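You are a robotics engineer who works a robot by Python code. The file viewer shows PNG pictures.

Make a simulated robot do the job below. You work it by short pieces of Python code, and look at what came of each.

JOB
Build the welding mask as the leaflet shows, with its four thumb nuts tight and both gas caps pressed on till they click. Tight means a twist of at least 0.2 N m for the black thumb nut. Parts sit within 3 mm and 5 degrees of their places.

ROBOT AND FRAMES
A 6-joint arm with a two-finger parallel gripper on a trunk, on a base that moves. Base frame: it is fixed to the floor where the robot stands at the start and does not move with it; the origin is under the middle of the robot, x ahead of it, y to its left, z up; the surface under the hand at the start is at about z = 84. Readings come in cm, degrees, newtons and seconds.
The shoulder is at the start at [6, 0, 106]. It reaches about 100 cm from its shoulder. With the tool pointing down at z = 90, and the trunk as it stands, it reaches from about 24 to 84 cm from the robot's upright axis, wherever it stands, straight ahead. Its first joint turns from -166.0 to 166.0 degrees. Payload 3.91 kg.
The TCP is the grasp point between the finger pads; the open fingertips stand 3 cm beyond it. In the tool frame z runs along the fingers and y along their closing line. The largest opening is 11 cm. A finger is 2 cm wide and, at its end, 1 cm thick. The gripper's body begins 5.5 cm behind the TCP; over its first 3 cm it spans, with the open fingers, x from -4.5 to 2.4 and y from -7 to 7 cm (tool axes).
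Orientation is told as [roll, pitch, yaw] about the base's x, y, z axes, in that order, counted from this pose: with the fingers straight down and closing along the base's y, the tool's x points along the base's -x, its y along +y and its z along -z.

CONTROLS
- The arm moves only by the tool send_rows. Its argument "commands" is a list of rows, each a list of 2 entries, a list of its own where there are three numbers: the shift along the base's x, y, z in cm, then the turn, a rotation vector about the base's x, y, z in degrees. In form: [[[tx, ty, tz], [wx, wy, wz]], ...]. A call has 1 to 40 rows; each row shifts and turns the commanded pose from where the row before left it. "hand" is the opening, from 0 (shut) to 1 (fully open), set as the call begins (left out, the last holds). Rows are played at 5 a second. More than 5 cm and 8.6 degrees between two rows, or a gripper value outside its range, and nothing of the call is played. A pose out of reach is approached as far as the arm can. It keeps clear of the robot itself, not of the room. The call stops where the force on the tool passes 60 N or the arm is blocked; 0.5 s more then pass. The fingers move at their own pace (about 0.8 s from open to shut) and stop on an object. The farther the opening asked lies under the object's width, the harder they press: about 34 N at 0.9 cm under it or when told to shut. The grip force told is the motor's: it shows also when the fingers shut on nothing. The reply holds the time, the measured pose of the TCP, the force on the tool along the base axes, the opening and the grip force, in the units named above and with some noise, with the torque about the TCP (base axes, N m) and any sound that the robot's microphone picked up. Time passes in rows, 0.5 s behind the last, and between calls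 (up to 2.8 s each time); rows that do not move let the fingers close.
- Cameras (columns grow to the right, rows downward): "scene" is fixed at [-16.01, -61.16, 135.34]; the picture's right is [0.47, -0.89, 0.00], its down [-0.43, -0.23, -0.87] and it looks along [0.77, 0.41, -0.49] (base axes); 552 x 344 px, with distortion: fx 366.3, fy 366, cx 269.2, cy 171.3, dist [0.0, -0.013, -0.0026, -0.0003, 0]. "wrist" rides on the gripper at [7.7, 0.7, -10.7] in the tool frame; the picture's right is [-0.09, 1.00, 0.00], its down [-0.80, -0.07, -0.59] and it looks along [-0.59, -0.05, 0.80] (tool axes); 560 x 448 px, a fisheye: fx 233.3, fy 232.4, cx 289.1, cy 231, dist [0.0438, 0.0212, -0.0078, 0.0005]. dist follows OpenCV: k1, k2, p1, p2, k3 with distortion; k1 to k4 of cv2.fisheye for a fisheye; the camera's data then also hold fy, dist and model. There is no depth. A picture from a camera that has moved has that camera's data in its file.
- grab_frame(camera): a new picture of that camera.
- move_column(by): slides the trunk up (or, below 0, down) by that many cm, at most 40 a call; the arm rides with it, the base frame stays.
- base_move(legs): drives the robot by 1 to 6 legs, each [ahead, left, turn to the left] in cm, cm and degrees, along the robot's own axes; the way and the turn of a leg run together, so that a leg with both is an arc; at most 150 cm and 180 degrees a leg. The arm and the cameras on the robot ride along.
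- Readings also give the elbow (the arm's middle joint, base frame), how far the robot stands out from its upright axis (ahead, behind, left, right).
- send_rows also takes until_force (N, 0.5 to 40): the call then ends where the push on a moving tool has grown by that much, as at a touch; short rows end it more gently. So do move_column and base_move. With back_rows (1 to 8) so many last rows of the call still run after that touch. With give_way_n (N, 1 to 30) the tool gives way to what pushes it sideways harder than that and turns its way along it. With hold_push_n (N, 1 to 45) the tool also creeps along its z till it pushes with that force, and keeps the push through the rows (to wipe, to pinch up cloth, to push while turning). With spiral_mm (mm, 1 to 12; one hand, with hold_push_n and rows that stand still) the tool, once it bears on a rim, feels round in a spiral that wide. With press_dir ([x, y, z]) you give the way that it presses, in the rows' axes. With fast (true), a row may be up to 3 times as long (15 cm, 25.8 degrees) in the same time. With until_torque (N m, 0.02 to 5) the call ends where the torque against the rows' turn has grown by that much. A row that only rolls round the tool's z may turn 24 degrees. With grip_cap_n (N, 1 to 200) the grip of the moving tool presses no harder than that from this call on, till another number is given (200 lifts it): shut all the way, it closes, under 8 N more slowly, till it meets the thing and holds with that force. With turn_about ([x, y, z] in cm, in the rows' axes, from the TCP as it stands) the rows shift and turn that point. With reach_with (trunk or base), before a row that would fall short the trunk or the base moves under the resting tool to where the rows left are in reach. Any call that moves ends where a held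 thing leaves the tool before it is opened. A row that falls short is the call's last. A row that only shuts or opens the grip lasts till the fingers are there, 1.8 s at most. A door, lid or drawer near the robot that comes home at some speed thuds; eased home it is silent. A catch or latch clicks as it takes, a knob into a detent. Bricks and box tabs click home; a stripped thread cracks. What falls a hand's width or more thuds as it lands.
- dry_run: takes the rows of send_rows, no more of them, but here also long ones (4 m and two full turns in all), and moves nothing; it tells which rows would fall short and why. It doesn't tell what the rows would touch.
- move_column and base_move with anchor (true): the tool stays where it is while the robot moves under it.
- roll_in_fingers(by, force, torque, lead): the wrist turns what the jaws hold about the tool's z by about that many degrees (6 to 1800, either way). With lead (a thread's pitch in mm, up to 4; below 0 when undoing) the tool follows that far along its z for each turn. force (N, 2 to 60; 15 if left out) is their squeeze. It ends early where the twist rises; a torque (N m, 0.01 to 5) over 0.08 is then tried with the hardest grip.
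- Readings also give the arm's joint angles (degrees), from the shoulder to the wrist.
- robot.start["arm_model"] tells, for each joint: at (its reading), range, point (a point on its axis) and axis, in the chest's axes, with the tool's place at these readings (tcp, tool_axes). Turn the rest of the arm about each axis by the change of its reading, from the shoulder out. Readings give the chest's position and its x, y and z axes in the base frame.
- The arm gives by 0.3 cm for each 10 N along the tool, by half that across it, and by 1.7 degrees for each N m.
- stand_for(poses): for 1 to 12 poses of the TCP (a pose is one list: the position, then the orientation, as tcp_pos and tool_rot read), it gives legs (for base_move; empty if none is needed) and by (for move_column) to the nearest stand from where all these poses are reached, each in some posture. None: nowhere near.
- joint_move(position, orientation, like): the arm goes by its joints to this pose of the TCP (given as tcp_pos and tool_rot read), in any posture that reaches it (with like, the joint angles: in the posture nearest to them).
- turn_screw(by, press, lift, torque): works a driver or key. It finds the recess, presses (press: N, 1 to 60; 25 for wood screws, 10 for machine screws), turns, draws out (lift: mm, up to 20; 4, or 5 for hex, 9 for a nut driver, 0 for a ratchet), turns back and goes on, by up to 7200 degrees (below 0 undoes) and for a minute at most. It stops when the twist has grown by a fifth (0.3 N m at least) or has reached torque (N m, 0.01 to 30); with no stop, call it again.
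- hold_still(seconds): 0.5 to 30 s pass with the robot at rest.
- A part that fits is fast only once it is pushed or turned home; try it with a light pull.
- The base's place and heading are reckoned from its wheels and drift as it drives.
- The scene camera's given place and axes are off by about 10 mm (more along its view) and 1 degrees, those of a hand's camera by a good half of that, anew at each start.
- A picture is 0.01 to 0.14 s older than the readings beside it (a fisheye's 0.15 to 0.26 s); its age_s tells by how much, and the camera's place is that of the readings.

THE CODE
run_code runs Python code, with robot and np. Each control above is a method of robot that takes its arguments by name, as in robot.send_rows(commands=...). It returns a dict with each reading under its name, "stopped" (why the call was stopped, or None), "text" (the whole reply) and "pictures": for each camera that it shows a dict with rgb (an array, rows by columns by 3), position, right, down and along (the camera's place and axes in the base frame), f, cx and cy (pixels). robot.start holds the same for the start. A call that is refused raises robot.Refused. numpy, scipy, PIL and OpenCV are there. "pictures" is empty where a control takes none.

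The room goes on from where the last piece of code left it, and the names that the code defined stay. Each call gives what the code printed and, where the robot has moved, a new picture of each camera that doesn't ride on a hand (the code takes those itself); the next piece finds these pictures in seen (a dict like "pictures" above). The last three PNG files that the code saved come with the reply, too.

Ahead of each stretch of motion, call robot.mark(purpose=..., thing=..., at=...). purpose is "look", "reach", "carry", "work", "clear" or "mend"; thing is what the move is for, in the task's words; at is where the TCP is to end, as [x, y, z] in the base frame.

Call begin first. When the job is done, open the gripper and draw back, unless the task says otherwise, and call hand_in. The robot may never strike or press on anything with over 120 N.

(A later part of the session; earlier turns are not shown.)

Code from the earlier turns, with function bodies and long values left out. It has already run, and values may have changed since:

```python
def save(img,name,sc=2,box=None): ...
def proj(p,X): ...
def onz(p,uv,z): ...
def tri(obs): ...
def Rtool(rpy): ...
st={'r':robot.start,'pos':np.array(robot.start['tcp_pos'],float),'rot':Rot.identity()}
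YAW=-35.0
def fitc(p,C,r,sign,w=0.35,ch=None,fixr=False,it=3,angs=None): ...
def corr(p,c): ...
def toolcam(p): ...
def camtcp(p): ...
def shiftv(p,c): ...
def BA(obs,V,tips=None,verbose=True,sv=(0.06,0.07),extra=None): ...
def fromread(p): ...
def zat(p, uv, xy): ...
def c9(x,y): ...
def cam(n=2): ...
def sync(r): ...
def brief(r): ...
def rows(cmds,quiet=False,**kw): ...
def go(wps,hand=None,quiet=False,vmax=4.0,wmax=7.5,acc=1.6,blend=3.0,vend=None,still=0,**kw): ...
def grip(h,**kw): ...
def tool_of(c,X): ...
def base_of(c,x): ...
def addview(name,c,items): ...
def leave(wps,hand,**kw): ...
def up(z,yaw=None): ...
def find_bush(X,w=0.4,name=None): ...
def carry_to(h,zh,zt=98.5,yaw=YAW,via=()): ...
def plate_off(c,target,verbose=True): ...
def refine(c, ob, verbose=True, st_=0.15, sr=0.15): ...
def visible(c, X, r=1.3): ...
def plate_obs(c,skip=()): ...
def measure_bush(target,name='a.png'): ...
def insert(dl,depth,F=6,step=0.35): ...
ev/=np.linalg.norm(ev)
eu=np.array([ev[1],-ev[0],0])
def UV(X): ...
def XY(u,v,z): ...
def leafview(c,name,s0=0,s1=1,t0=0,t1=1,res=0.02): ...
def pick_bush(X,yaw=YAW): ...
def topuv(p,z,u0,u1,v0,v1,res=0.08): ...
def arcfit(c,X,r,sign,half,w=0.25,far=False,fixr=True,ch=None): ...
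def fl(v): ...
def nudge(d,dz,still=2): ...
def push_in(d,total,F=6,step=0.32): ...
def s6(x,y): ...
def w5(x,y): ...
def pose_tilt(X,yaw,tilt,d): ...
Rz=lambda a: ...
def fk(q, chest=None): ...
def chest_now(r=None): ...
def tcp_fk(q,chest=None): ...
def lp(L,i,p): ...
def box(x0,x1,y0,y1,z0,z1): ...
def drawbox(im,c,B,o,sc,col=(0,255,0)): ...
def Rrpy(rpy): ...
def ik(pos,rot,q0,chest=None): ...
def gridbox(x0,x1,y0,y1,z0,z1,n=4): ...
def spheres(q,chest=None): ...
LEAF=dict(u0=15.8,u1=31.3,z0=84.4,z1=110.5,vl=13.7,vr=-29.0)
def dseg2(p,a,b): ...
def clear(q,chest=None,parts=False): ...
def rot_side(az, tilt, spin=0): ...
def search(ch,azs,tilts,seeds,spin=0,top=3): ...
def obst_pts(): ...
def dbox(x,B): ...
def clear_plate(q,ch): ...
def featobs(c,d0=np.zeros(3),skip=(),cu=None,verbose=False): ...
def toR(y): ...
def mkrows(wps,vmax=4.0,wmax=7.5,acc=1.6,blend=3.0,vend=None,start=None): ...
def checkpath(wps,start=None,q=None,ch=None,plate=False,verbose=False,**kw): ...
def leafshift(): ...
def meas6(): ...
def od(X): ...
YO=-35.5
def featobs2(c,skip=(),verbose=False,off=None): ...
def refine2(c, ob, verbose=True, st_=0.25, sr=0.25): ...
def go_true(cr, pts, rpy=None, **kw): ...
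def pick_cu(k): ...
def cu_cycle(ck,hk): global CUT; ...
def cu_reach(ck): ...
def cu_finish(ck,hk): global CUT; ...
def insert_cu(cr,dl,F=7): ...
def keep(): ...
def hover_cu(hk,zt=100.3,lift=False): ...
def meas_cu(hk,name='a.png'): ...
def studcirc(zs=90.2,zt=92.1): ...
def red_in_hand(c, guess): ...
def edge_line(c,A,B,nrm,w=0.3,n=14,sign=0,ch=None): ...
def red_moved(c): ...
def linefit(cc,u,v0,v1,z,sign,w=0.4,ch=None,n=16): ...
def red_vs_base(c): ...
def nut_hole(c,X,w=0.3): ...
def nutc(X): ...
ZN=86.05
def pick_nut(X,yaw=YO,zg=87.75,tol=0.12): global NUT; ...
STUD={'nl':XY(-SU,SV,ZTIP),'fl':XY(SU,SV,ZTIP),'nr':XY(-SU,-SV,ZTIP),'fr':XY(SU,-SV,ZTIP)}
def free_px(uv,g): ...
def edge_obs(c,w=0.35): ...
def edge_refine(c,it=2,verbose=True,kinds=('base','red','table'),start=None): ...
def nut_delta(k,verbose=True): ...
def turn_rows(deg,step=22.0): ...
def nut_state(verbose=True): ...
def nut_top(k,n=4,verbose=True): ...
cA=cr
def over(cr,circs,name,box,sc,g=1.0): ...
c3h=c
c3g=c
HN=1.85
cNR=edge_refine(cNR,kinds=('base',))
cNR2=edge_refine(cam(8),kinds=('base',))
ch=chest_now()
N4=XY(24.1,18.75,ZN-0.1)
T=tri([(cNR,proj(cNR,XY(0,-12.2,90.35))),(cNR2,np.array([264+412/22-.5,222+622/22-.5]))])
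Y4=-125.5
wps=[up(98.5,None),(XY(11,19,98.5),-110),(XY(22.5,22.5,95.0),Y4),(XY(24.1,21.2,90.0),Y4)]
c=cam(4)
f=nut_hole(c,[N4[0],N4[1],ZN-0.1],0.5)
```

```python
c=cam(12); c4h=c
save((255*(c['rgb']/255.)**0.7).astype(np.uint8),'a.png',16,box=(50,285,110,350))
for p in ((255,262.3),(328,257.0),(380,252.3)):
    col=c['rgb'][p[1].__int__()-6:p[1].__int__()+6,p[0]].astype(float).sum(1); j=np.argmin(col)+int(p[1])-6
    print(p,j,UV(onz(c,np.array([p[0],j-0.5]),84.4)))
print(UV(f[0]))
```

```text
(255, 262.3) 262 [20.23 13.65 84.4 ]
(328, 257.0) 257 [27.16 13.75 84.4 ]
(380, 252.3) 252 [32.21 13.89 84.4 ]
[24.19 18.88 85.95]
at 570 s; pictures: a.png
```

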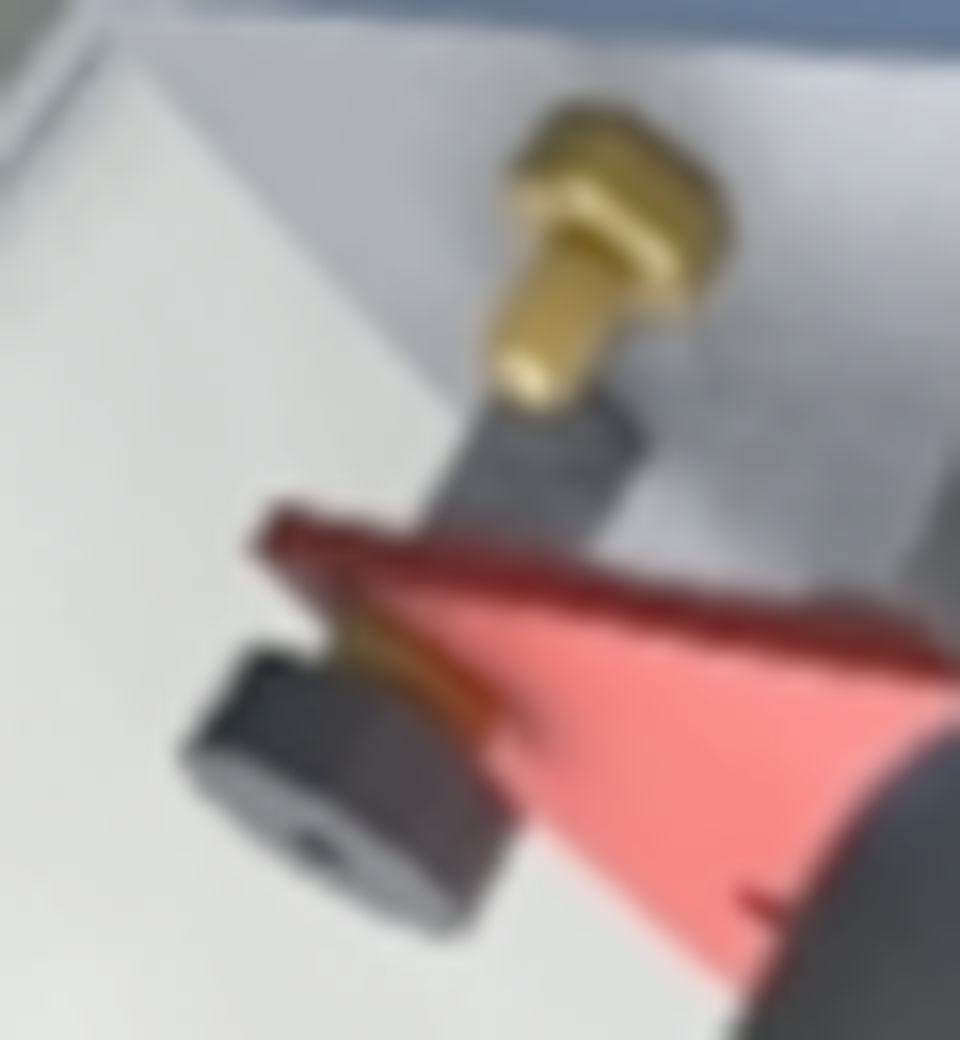

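```python
X=f[0].copy(); Xg=np.array([X[0],X[1],87.75])
r=go([(Xg+1.6*ev+[0,0,0.25],Y4),(Xg+0.08*ev,Y4)],vmax=1.2,vend=0.45,blend=1.0,still=3)
c=cam(3); f=nut_hole(c,[X[0],X[1],ZN-0.1],0.3); t=tool_of(c,f[0]); print('nut in tool',t,f[1:3],UV(f[0]),leafshift())
if abs(t[0])>0.15 or abs(t[1])>0.25:
    d=(f[0]-c['tcp'])*[1,1,0]; rows([[fl(d),[0,0,0]]],quiet=True)
r=grip(0.15); assert 2.3<r['finger_gap']<2.8
c=cam(3); f=nut_hole(c,f[0],0.25); g=arcfit(c,f[0],1.31,0,60,0.15,far=True,fixr=False); NUT=tool_of(c,f[0]); print('held',NUT,f[1:3],g[1:3],c['rpy'],leafshift())
over(c,[(base_of(c,NUT),0.3),(base_of(c,NUT),1.31)],'a.png',None,8,0.7)
```

```text
t 571.5 tcp [ 83.24 -13.4   87.78] [  -0.3    0.1 -125.9] F [-0.1, 0.0, -0.8] M [0.02, 0.02, -0.05] gap 3.94 grip 0.1 stopped None
   ['mean force: [-0.09, -0.03, 0.1]']
nut in tool [-0.07 -0.    1.83] (np.float64(0.3024950961396704), np.float64(0.004917495244233655)) [24.14 18.77 85.95] [[-0.08, 0.51], [0.0, -0.0], [-0.0, -0.04]]
t 572.3 tcp [ 83.25 -13.39  87.81] [  -0.3    0.1 -125.9] F [0.2, 0.0, -0.2] M [0.0, 0.0, -0.02] gap 2.58 grip 32.5 stopped None
   ['mean force: [-0.3, -0.01, -0.18]']
held [-0.1   0.    1.86] (np.float64(0.31150311849214257), np.float64(0.003499599468894471)) (np.float64(1.3340671351494842), np.float64(0.019074891983331455)) [  -0.34    0.12 -125.91] [[-0.07, 0.5], [-0.0, -0.01], [0.05, -0.01]]
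at 572 s; pictures: scene, a.png
```

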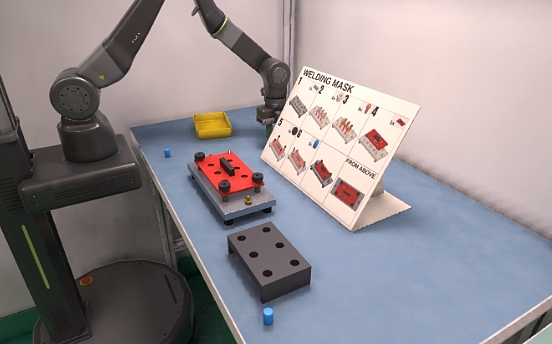

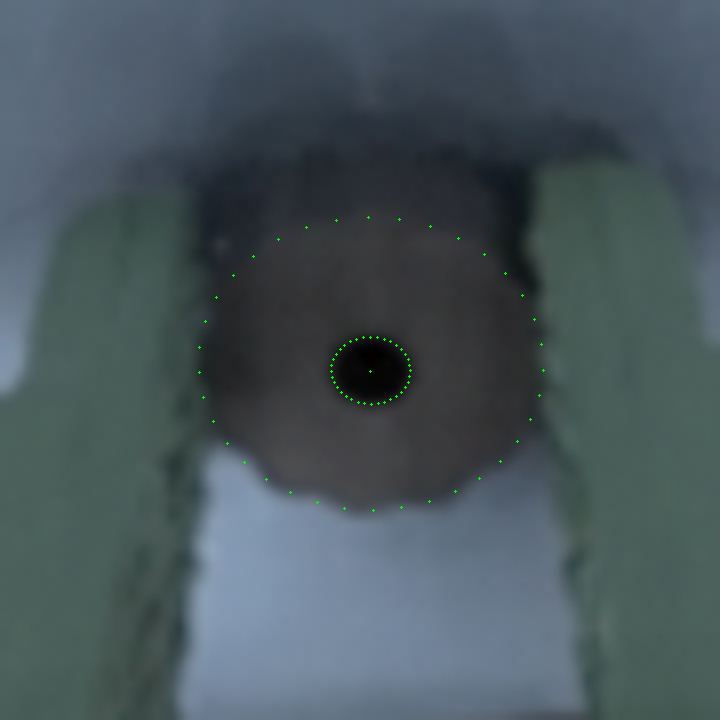

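```python
k='fl'; So=od(STUD[k]); p=st['pos'].copy()
robot.mark(purpose="carry",thing="black thumb nut",at=fl([So[0],So[1],94.9]))
wps=[(p+2.6*ev+[0,0,1.2],Y4),(XY(19,22.0,94.5),-112),(XY(8.5,13.0,98.8),-55),([So[0],So[1],98.4],YO),([So[0],So[1],96.9],YO)]
checkpath(wps,blend=3.0,vend=1.0,acc=1.2,verbose=True)
```

```text
[24.2 19.6 88.1] [ 8. 52.  0. 79.  0. 49. 83.] {'wrist-leaf': 2.5, 'body-leaf': 1.7}
    [23.8 21.1 89.2] [ 6. 51.  0. 80.  0. 49. 83.] {'body-leaf': 3.2}
    [21.9 21.7 91.5] [ 6. 47.  0. 84.  0. 50. 79.] {'body-leaf': 3.9}
    [19.4 21.8 93.9] [ 6. 42.  0. 88.  0. 50. 71.] {}
    [17.8 21.  95. ] [ 7. 40.  0. 90.  0. 50. 63.] {}
    [16.5 19.8 95.5] [ 9. 38.  0. 91.  0. 50. 55.] {}
    [15.2 18.7 96.1] [10. 37.  0. 93.  0. 50. 46.] {}
    [13.9 17.6 96.6] [12. 35.  0. 94.  0. 50. 37.] {}
    [12.6 16.5 97.1] [14. 34.  0. 95.  0. 51. 28.] {}
    [11.3 15.4 97.7] [16. 33.  0. 96.  0. 51. 19.] {}
    [ 9.9 14.2 98.2] [18. 32.  0. 97.  0. 51. 10.] {}
    [ 8.6 13.  98.6] [20. 30.  0. 98.  0. 51.  1.] {}
    [ 7.  11.4 98.7] [23. 30.  0. 99.  0. 51. -9.] {}
    [ 5.5  9.8 98.5] [ 25.  30.   0. 100.   0.  50. -18.] {}
    [ 4.4  8.6 98.3] [ 28.  30.   0. 100.   0.  50. -25.] {}
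    [ 3.9  8.  97.5] [ 29.  30.   0. 101.   0.  49. -28.] {}
    [ 3.9  8.  96.9] [ 29.  31.   0. 101.   0.  48. -28.] {}
17 rows; end q [ 29.  31.   0. 101.   0.  48. -28.] max dq 9.9 clearances: {'wrist-leaf': 2.5, 'body-leaf': 1.7}
every row is in reach
at 572 s; pictures: scene
```

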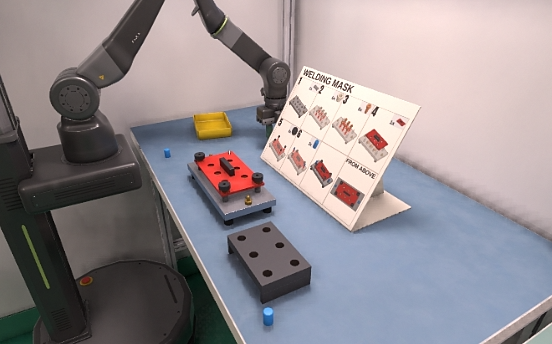

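```python
r=go(wps,blend=3.0,vend=1.0,acc=1.2,still=3)
c=cam(5); cr=edge_refine(c,kinds=('base',))
t=tool_of(cr,nut_hole(cr,base_of(cr,NUT),0.15)[0]); dl=STUD[k]-base_of(cr,t+[0,0,HN]); print(t,UV(cr['tcp']),dl, dl@eu, dl@ev)
f=fitc(cr,[STUD['nl'][0],STUD['nl'][1],92.7],0.3,1,0.2); print('nl nut',UV(f[0]),f[1:3]); print(leafshift())
over(cr,[(STUD[k],0.25),(STUD[k]-[0,0,1.15],0.38)],'a.png',(275,165,311,197),24,0.8); save(cr['rgb'],'w.png',2)
```

```text
t 576.4 tcp [ 60.35 -10.63  96.86] [  0.4   0.  -35.6] F [-0.3, -0.4, -0.4] M [0.01, 0.01, 0.03] gap 2.58 grip 32.3 stopped None
   ['mean force: [-0.01, -0.03, -0.11]']
  fix [-0.12 -0.39 -0.05 -0.02  0.    0.03] {('base', -1, 0): (9, 0.0), ('base', 1, 0): (1, -0.0), ('base', 0, 1): (12, -0.0)}
[-0.12 -0.    1.86] [ 4.22  8.14 96.91] [ 0.11  0.45 -1.15] -0.16874266917057348 0.43713524460069964
nl nut [-4.14  8.62 92.7 ] (np.float64(0.3598951330441684), np.float64(0.0045846411271042165))
[[-0.03, 0.52], [0.0, -0.0], [0.01, 0.01]]
at 576 s; pictures: scene, a.png, w.png
```

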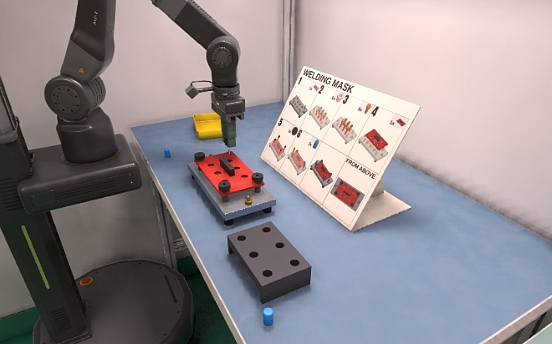

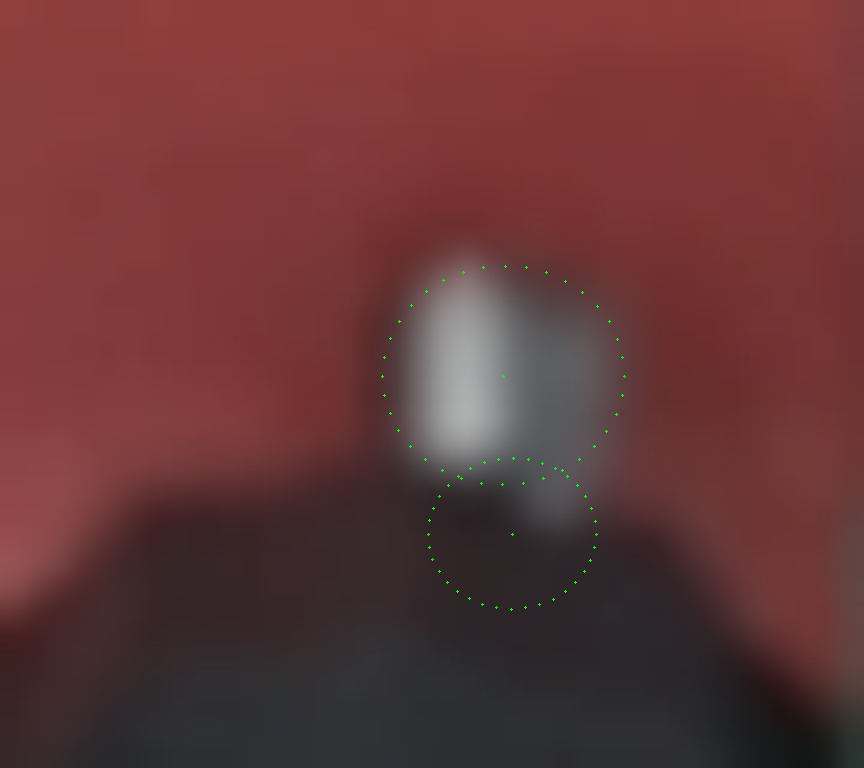

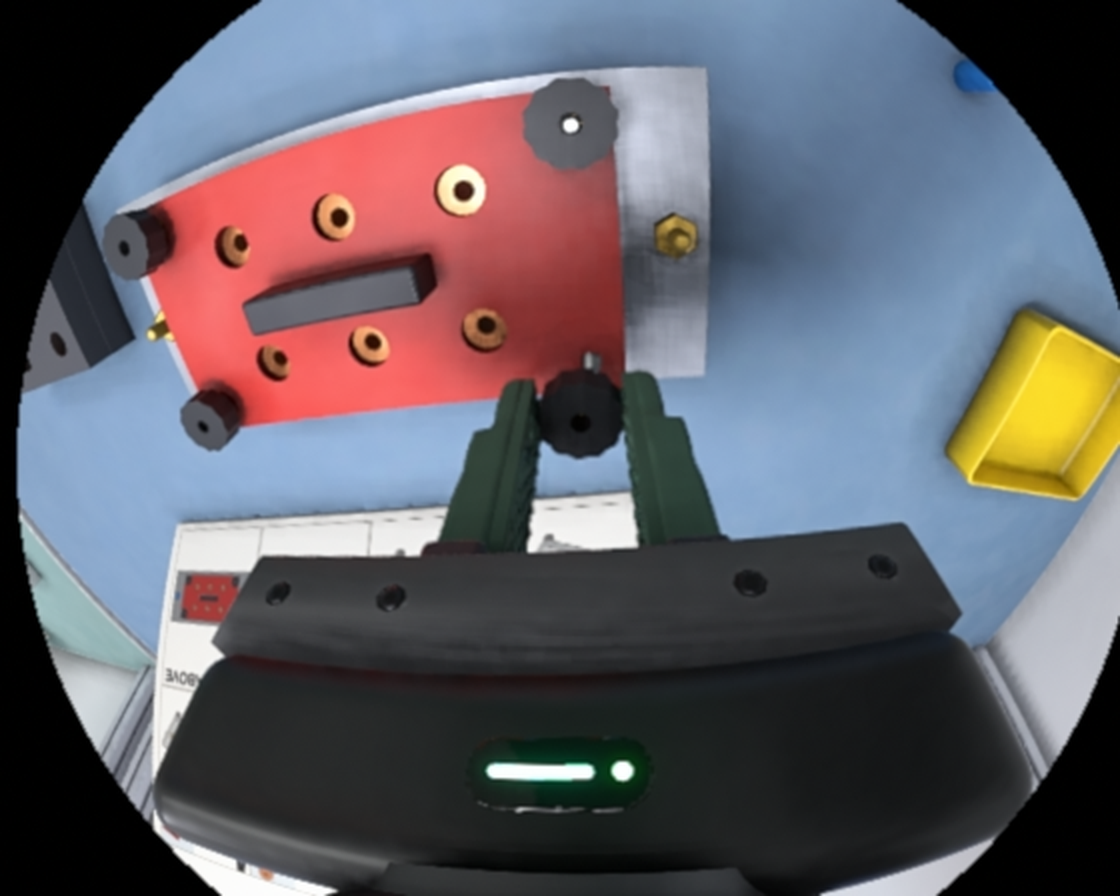

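```python
cNL=cr
r=go_true(cr,[cr['tcp']+dl*[1,1,.35],cr['tcp']+dl+[0,0,.35]],[0,0,YAW],still=3)
c=cam(4); cr=edge_refine(c,kinds=('base',))
t=tool_of(cr,nut_hole(cr,base_of(cr,NUT),0.15)[0]); dl=STUD[k]-base_of(cr,t+[0,0,HN]); print(t,UV(cr['tcp']),dl, dl@eu, dl@ev)
f=fitc(cr,[STUD['nl'][0],STUD['nl'][1],92.05],0.22,-1,0.15); print('nl tip',UV(f[0]),f[1:3])
assert np.hypot(*dl[:2])<0.25
z0=st['pos'][2]
r=rows([[fl([dl[0],dl[1],-0.05]),[0,0,0]]]+[[[0,0,-0.2],[0,0,0]]]*7,until_force=3.5); print(z0-st['pos'][2])
c=cam(4); cr=edge_refine(c,kinds=('base',)); t=tool_of(cr,nut_hole(cr,base_of(cr,NUT),0.15)[0]); print(t,UV(base_of(cr,t+[0,0,HN])))
```

```text
t 577.5 tcp [ 60.34 -10.35  96.03] [  0.   -0.3 -35.1] F [0.2, -0.8, 0.0] M [0.0, -0.02, -0.02] gap 2.58 grip 32.1 stopped None
   ['mean force: [-0.01, 0.19, -0.33]']
  fix [-0.02 -0.16 -0.04 -0.01 -0.01  0.04] {('base', -1, 0): (9, 0.0), ('base', 0, 1): (13, 0.01)}
[-0.12 -0.01  1.86] [ 4.    8.62 96.08] [ 0.02 -0.03 -0.33] 0.029664863417880726 -0.015117606646030695
nl tip [-4.17  8.65 92.05] (np.float64(0.21461047069473566), np.float64(0.003833819019488441))
t 579.7 tcp [ 60.42 -10.34  94.78] [ -0.   -0.2 -35.1] F [-0.1, 1.5, -1.5] M [0.01, -0.1, 0.05] gap 2.58 grip 31.7 stopped stopped in row 8: the force on the tool changed by as much as was asked; the commanded pose now lies on the row's line, as far along as the tool got
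   ["stopped in row 8: the force on the tool changed by as much as was asked; the commanded pose now lies on the row's line, as far along as the tool got"]
1.2479024758705037
  fix [-0.05 -0.17 -0.05 -0.01 -0.01  0.05] {('base', -1, 0): (6, 0.0), ('base', 0, 1): (12, 0.0)}
[-0.12  0.    1.86] [ 4.17  8.64 91.12]
at 580 s; pictures: scene
```

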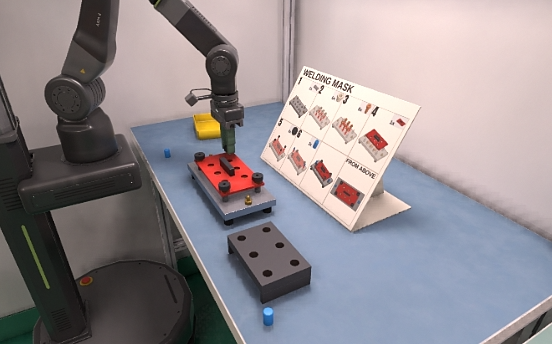

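```python
lim=st['r']["joints allow a turn about the tool's z of"]; print(lim)
ta=(base_of(c,t*[1,1,0])-c['tcp'])*[1,1,0]; print(ta)
robot.mark(purpose="work",thing="black thumb nut",at=fl([st['pos'][0]+ta[0],st['pos'][1]+ta[1],94.5]))
r=rows(turn_rows(lim[0]-6),hold_push_n=4,until_torque=0.2,turn_about=fl(ta))
assert r['stopped'] is None and 2.3<r['finger_gap']<2.8
r=robot.roll_in_fingers(by=1800,force=15,torque=0.28,lead=0.8); sync(r); brief(r)
cr,X=nut_top(k); save(cr['rgb'],'w.png',2)
```

```text
[200.0, -140.0]
[ 0.1  -0.07  0.  ]
t 582.1 tcp [ 60.68 -10.62  94.74] [  0.    0.1 130.6] F [0.7, 0.5, 4.6] M [0.0, 0.0, 0.03] gap 2.58 grip 31.9 stopped None
t 649.7 tcp [ 60.59 -10.42  94.6 ] [  0.4  -0.1 149.5] F [-0.4, 0.0, -0.2] M [-0.01, -0.02, 0.04] gap 4.13 grip 0.1 stopped None
   ['mean force: [-0.21, -0.01, -0.23]', 'fingers rolled: 1060.0', 'strokes: 7']
  tcp [ 4.11  8.58 94.65] yaw [  0.4  -0.1 150. ] nut top [ 4.17  8.58 92.77] r 0.306 in tool [ 0.06 -0.    1.88]
at 650 s; pictures: scene, w.png
```

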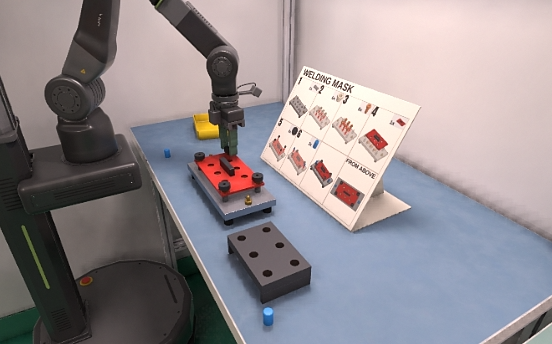

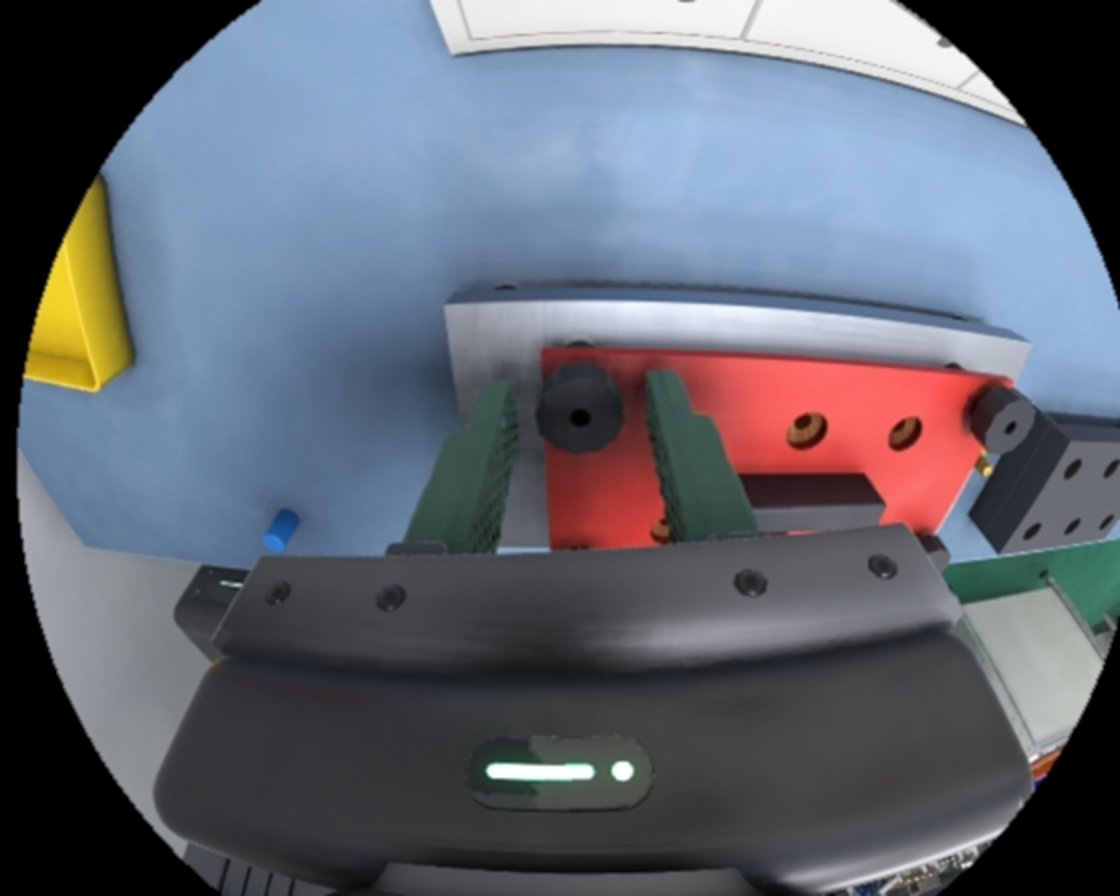

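```python
cB=cr
r=robot.roll_in_fingers(by=1080,force=15,torque=0.28,lead=0.8); sync(r); brief(r)
cr,X=nut_top(k); cC=cr; save(cr['rgb'],'w.png',2)
print(r['joint angles'])
```

```text
t 683.1 tcp [ 60.47 -10.24  94.68] [ -0.2   0.  -73.9] F [-0.3, 1.3, -0.7] M [-0.01, -0.01, 0.0] gap 4.08 grip 0.1 stopped the twist at the wrist rose to the torque asked for
   ['mean force: [0.28, 0.37, -0.37]', 'fingers rolled: 220.0', 'strokes: 4', 'stopped: the twist at the wrist rose to the torque asked for']
  tcp [ 4.13  8.6  94.78] yaw [ -0.2   0.  -73.4] nut top [ 4.17  8.6  92.73] r 0.309 in tool [-0.03  0.03  2.05]
[28.1, 33.8, 0.0, 102.4, -0.3, 43.9, 10.9]
at 683 s; pictures: scene, w.png
```

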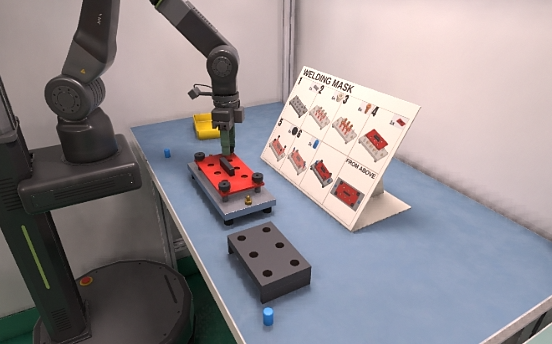

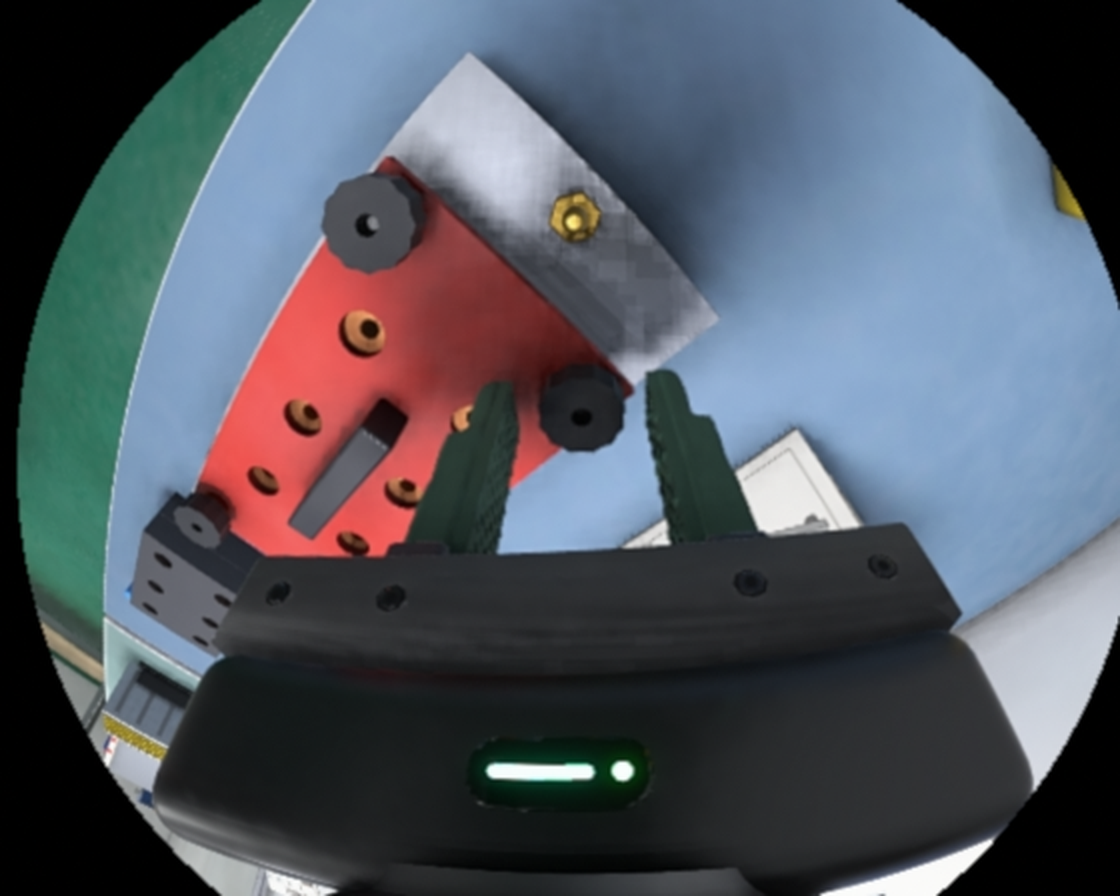

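```python
cC=edge_refine(cam(8),kinds=('base',))
for z,r0,sg in((90.2,0.23,-1),(90.1,0.38,1)):
    f=fitc(cC,XY(0,12.2,z),r0,sg,0.12); print(z,None if f is None else (UV(f[0]),f[1:3]))
print('cam',UV(cC['position']))
over(cC,[(XY(0,12.2,90.2),0.24),(XY(0,12.2,88.9),0.85)],'a.png',(268,88,308,128),22,1.0)
CAP2=XY(-8.6,28.7,86.85)
def bluebox(c,X,R=22):
    p=proj(c,X); return (int(p[0]-R),int(p[1]-R),int(p[0]+R),int(p[1]+R))
over(cA,[(CAP2,0.78),(CAP2*[1,1,0]+[0,0,84.43],0.78)],'b.png',bluebox(cA,CAP2),18)
over(cB,[(CAP2,0.78),(CAP2*[1,1,0]+[0,0,84.43],0.78)],'c.png',bluebox(cB,CAP2),18)
C2=od(CAP2); Y5=-125.5
wps=[up(98.0,None),(od(XY(-2,19,98.0)),-105),([C2[0],C2[1],95.0],Y5),([C2[0],C2[1],92.0],Y5)]
checkpath(wps,blend=4.0,vend=1.0)
```

```text
fix [-0.04 -0.36 -0.01 -0.01  0.    0.05] {('base', -1, 0): (3, 0.0), ('base', 1, 0): (2, -0.0), ('base', 0, 1): (12, 0.0)}
90.2 (array([-0.  , 12.17, 90.2 ]), (np.float64(0.21798343309117318), np.float64(0.0035024867841146196)))
90.1 (array([ 0.02, 12.24, 90.1 ]), (np.float64(0.4460877149512497), np.float64(0.010327664645839896)))
cam [ -1.17  13.74 104.98]
12 rows; end q [ -4.  22.   0. 136.  -0.  22.  94.] max dq 11.9 clearances: {}
every row is in reach
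at 683 s; pictures: scene, a.png, b.png, c.png
```

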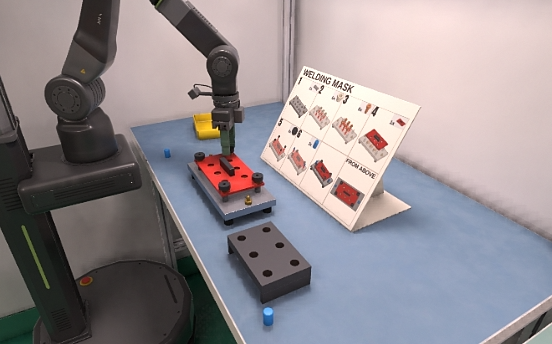

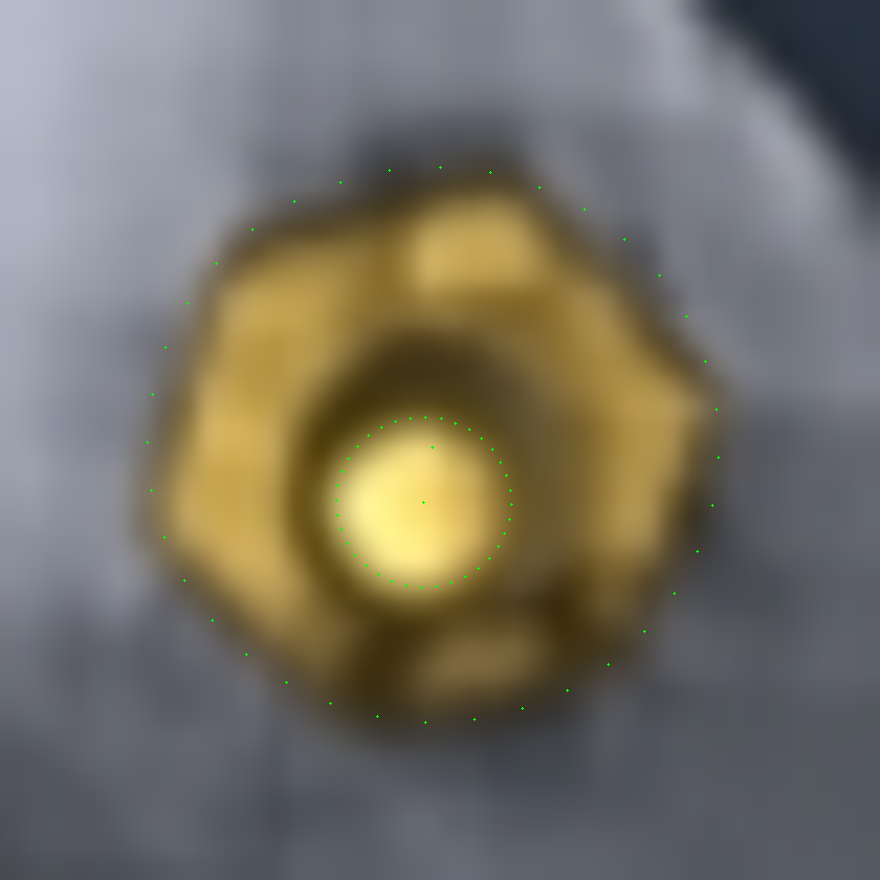

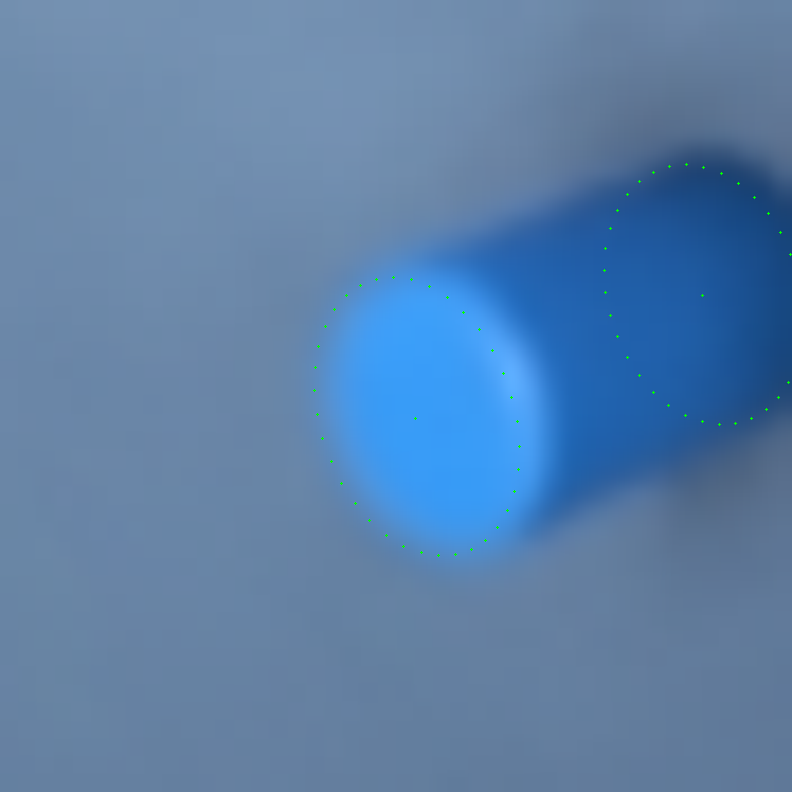

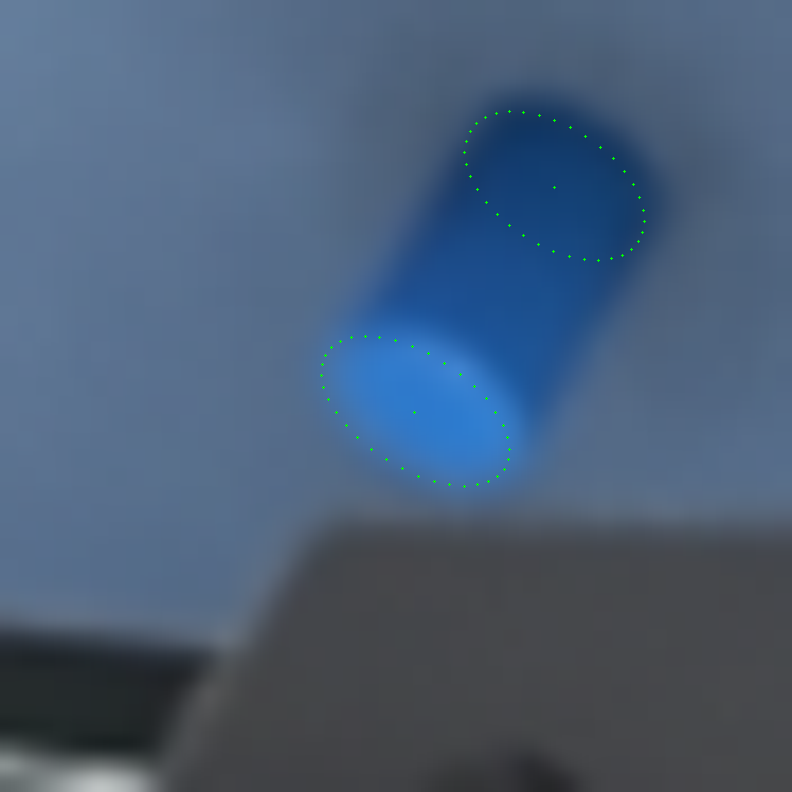

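```python
C2=od(XY(-8.6,28.55,86.85))+[0.04,0.3,0]
robot.mark(purpose="reach",thing="blue gas cap",at=fl([C2[0],C2[1],88.2]))
wps=[up(98.0,None),(od(XY(-2,19,98.0)),-105),([C2[0],C2[1],95.0],Y5),([C2[0],C2[1],91.8],Y5)]
r=go(wps,blend=4.0,vend=1.0,still=3)
c=cam(5); c5h=c
over(c,[(C2,0.83),(C2*[1,1,0]+[0,0,84.3],0.83)],'a.png',bluebox(c,C2,28),16); save(c['rgb'],'w.png',2)
```

```text
t 687.0 tcp [61.82 13.19 91.57] [  -0.2    0.1 -124.8] F [0.5, 0.7, -0.3] M [-0.04, -0.01, -0.01] gap 4.08 grip 0.1 stopped None
   ['mean force: [-0.02, 0.06, -0.32]']
at 687 s; pictures: scene, a.png, w.png
```

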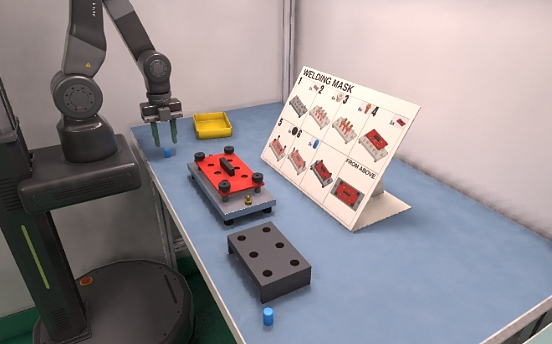

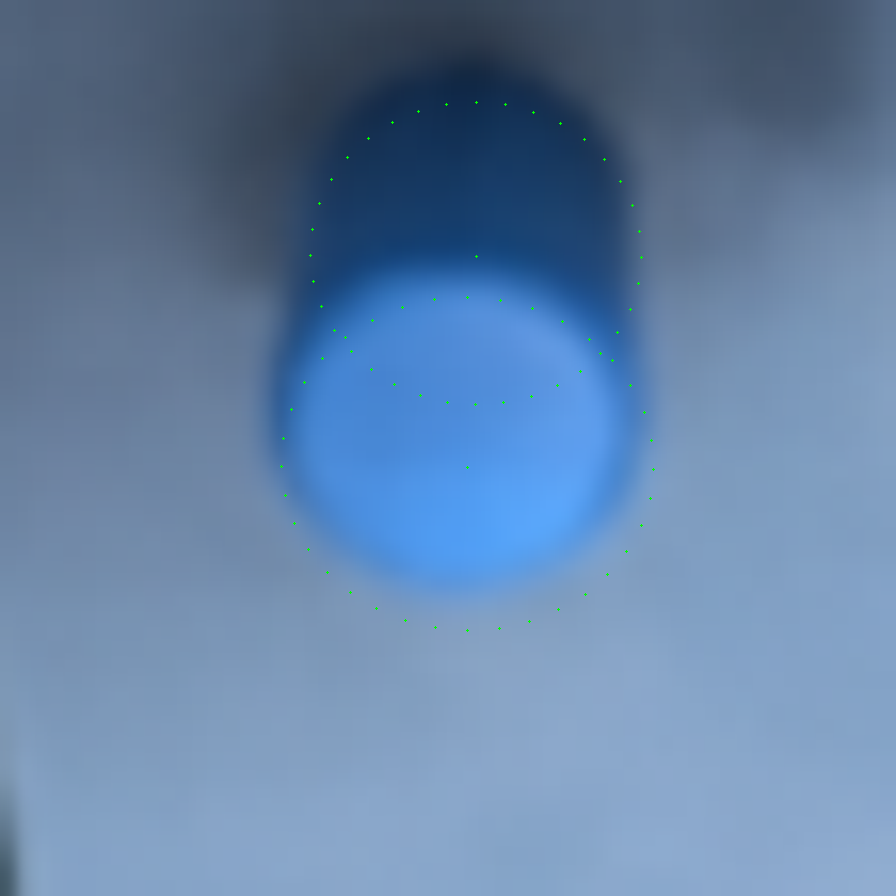

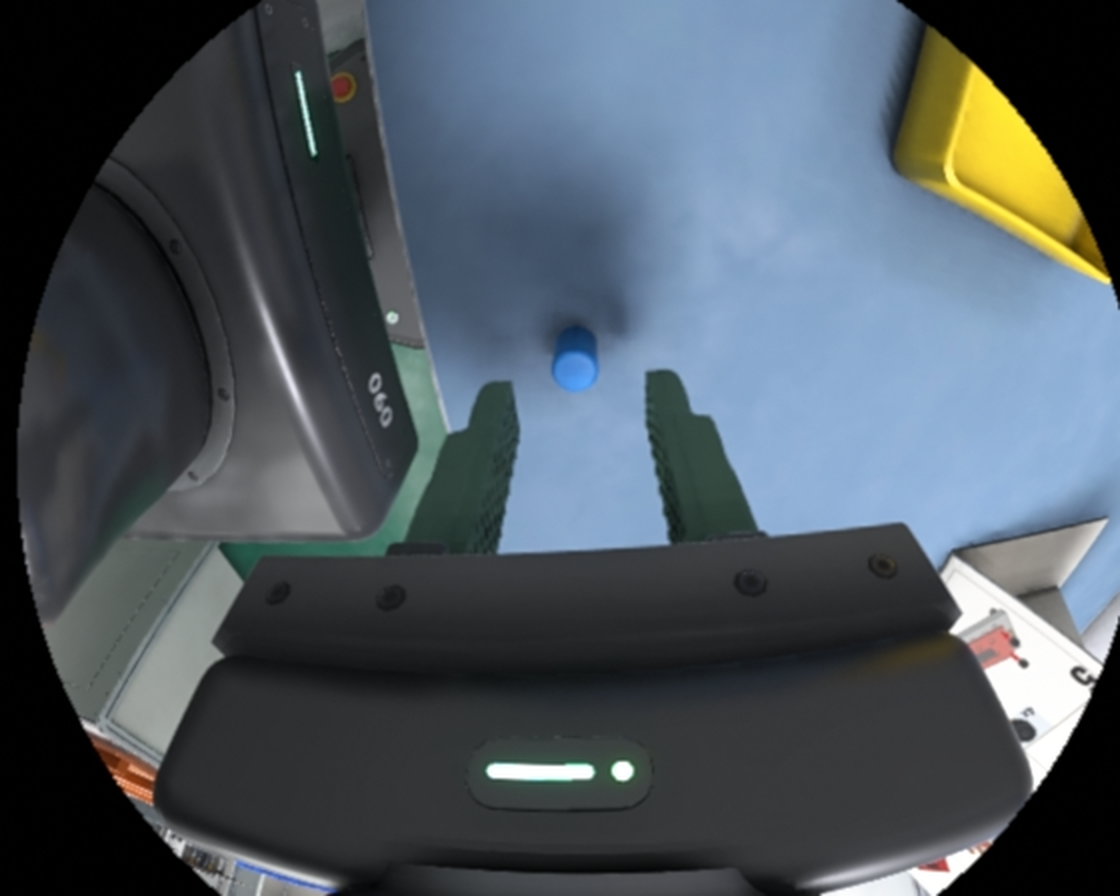

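```python
def cap_top(c,X,w=0.3):
    return fitc(c,X,0.74,-1,w,ch=[-0.3,0.3,1.0])
def cap_foot(c,X,z):
    return arcfit(c,[X[0],X[1],z],0.85,1,55,0.3,far=False,fixr=True,ch=[1,0.5,0])
ZC=86.7
f=cap_top(c,[C2[0],C2[1],ZC],0.35); print(UV(f[0]),f[1:3],tool_of(c,f[0]))
for z in (84.13,84.33):
    g=cap_foot(c,f[0],z); print(z,UV(g[0]),g[1:3])
# side views, true frame
obs=[]
for cc in (cA,cB):
    h=cap_top(cc,XY(-8.6,28.55,86.8),0.35); print(UV(h[0]),h[1:3]); obs.append((cc,proj(cc,h[0])))
q=refine2(c,[]); q['position']=q['position']+[-0.04,-0.33,0]; obs.append((q,proj(c,f[0])))
T=tri(obs); print(UV(T[0]),T[1]); T=tri(obs[:2]); print(UV(T[0]),T[1])
over(c,[(f[0],f[1]),(g[0],0.85)],'a.png',bluebox(c,C2,28),16)
```

```text
[-8.87 28.54 86.7 ] (np.float64(0.7500373724130245), np.float64(0.022231019542214014)) [ 0.21 -0.19  4.88]
84.13 [-8.86 28.49 84.13] (0.85, np.float64(0.006761634494574231))
84.33 [-8.85 28.56 84.33] (0.85, np.float64(0.007140417385525177))
[-8.54 28.58 86.8 ] (np.float64(0.820421891764937), np.float64(0.019644304022837067))
[-8.61 28.59 86.8 ] (np.float64(0.8441402718734303), np.float64(0.022133958166845047))
[-8.62 28.66 86.73] [array([-0.1,  0.4]), array([-0.1, -0.3]), array([0. , 0.2])]
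[-8.46 28.45 86.93] [array([0., 0.]), array([-0.,  0.])]
at 687 s; pictures: a.png
```

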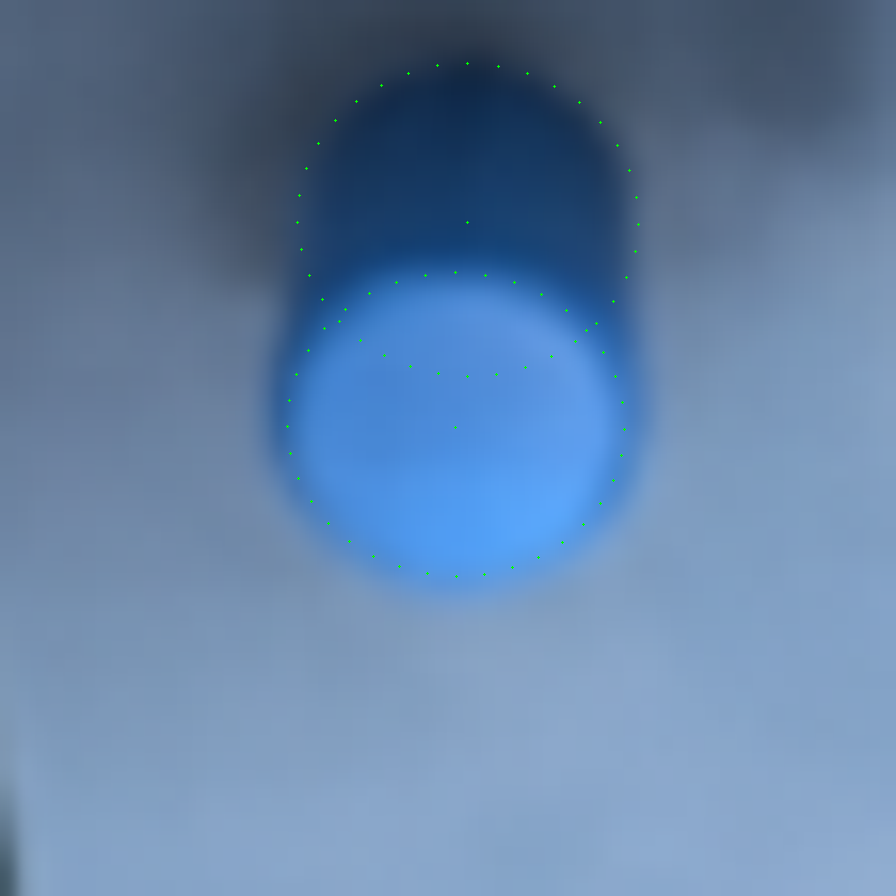

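```python
def pick_cap(X,yaw,zg=88.05):
    global CAP
    go([([X[0],X[1],zg+1.6],yaw),([X[0],X[1],zg],yaw)],vmax=1.5,vend=0.6,still=3,quiet=True,hand=0.28)
    c=cam(3); f=cap_top(c,[X[0],X[1],ZC],0.3); t=tool_of(c,f[0]); print('  cap in tool',t,f[1:3])
    if abs(t[0])>0.2 or abs(t[1])>0.25:
        d=(f[0]-c['tcp'])*[1,1,0]; rows([[fl(d),[0,0,0]]],quiet=True)
    r=grip(0.05); assert 1.3<r['finger_gap']<1.9
    c=cam(5); f=cap_top(c,base_of(c,[t[0],0,t[2]])*[1,1,0]+[0,0,ZC],0.3); CAP=tool_of(c,f[0]); g=cap_foot(c,f[0],84.25)
    print('  held',CAP,f[1:3],'foot',None if g is None else tool_of(c,g[0]),c['rpy'])
    return c
c=pick_cap(f[0],Y5); c5g=c
over(c,[(base_of(c,CAP),0.75),(base_of(c,CAP+[0,0,2.45]),0.85)],'a.png',(262,170,322,230),15)
```

```text
cap in tool [0.03 0.02 1.41] (np.float64(0.695086852202063), np.float64(0.013756611043183042))
t 689.4 tcp [61.75 13.64 87.99] [   0.2   -0.1 -125.8] F [-0.9, -0.3, 0.0] M [0.01, 0.02, -0.01] gap 1.54 grip 32.5 stopped None
   ['mean force: [0.12, 0.12, -0.02]']
  held [0.26 0.02 1.29] (np.float64(0.7952921623448047), np.float64(0.037420027588199956)) foot [0.33 0.07 3.74] [   0.22   -0.07 -125.85]
at 689 s; pictures: scene, a.png
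```

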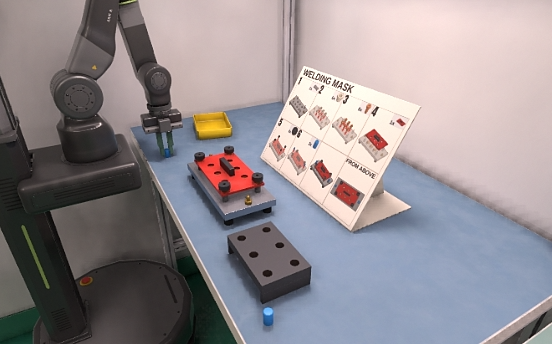

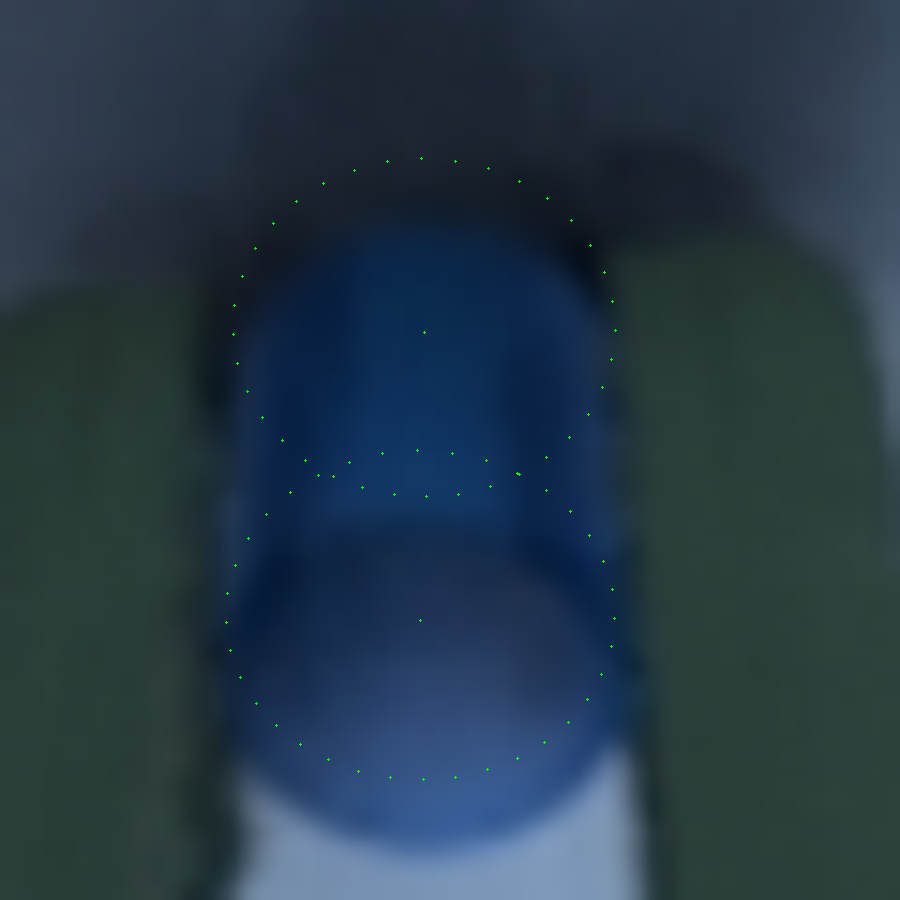

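```python
def cap_held(c,zt,x0=0.0,verbose=True):
    # far top rim (blue against whatever lies behind) and near foot rim
    a=arcfit(c,base_of(c,[x0,0,zt+0.08]),0.82,-1,50,0.25,far=True,fixr=True,ch=[-1,-0.3,1.0])
    a2=arcfit(c,base_of(c,[x0,0,zt+0.08]),0.82,0,50,0.25,far=True,fixr=True)
    b=arcfit(c,base_of(c,[x0,0,zt+2.45]),0.82,-1,50,0.25,far=False,fixr=True,ch=[-1,-0.3,1.0])
    out=[None if q is None else tool_of(c,q[0]) for q in (a,a2,b)]
    if verbose: print('  far rim',out[0],out[1],'foot',out[2])
    return out
o=cap_held(c,1.29)
over(c,[(base_of(c,o[1]),0.82),(base_of(c,o[2]),0.82)],'a.png',(262,170,322,230),15,0.6)
```

```text
far rim [-0.09  0.01  1.37] [-0.08  0.01  1.37] foot [-0.04  0.03  3.74]
at 689 s; pictures: a.png
```

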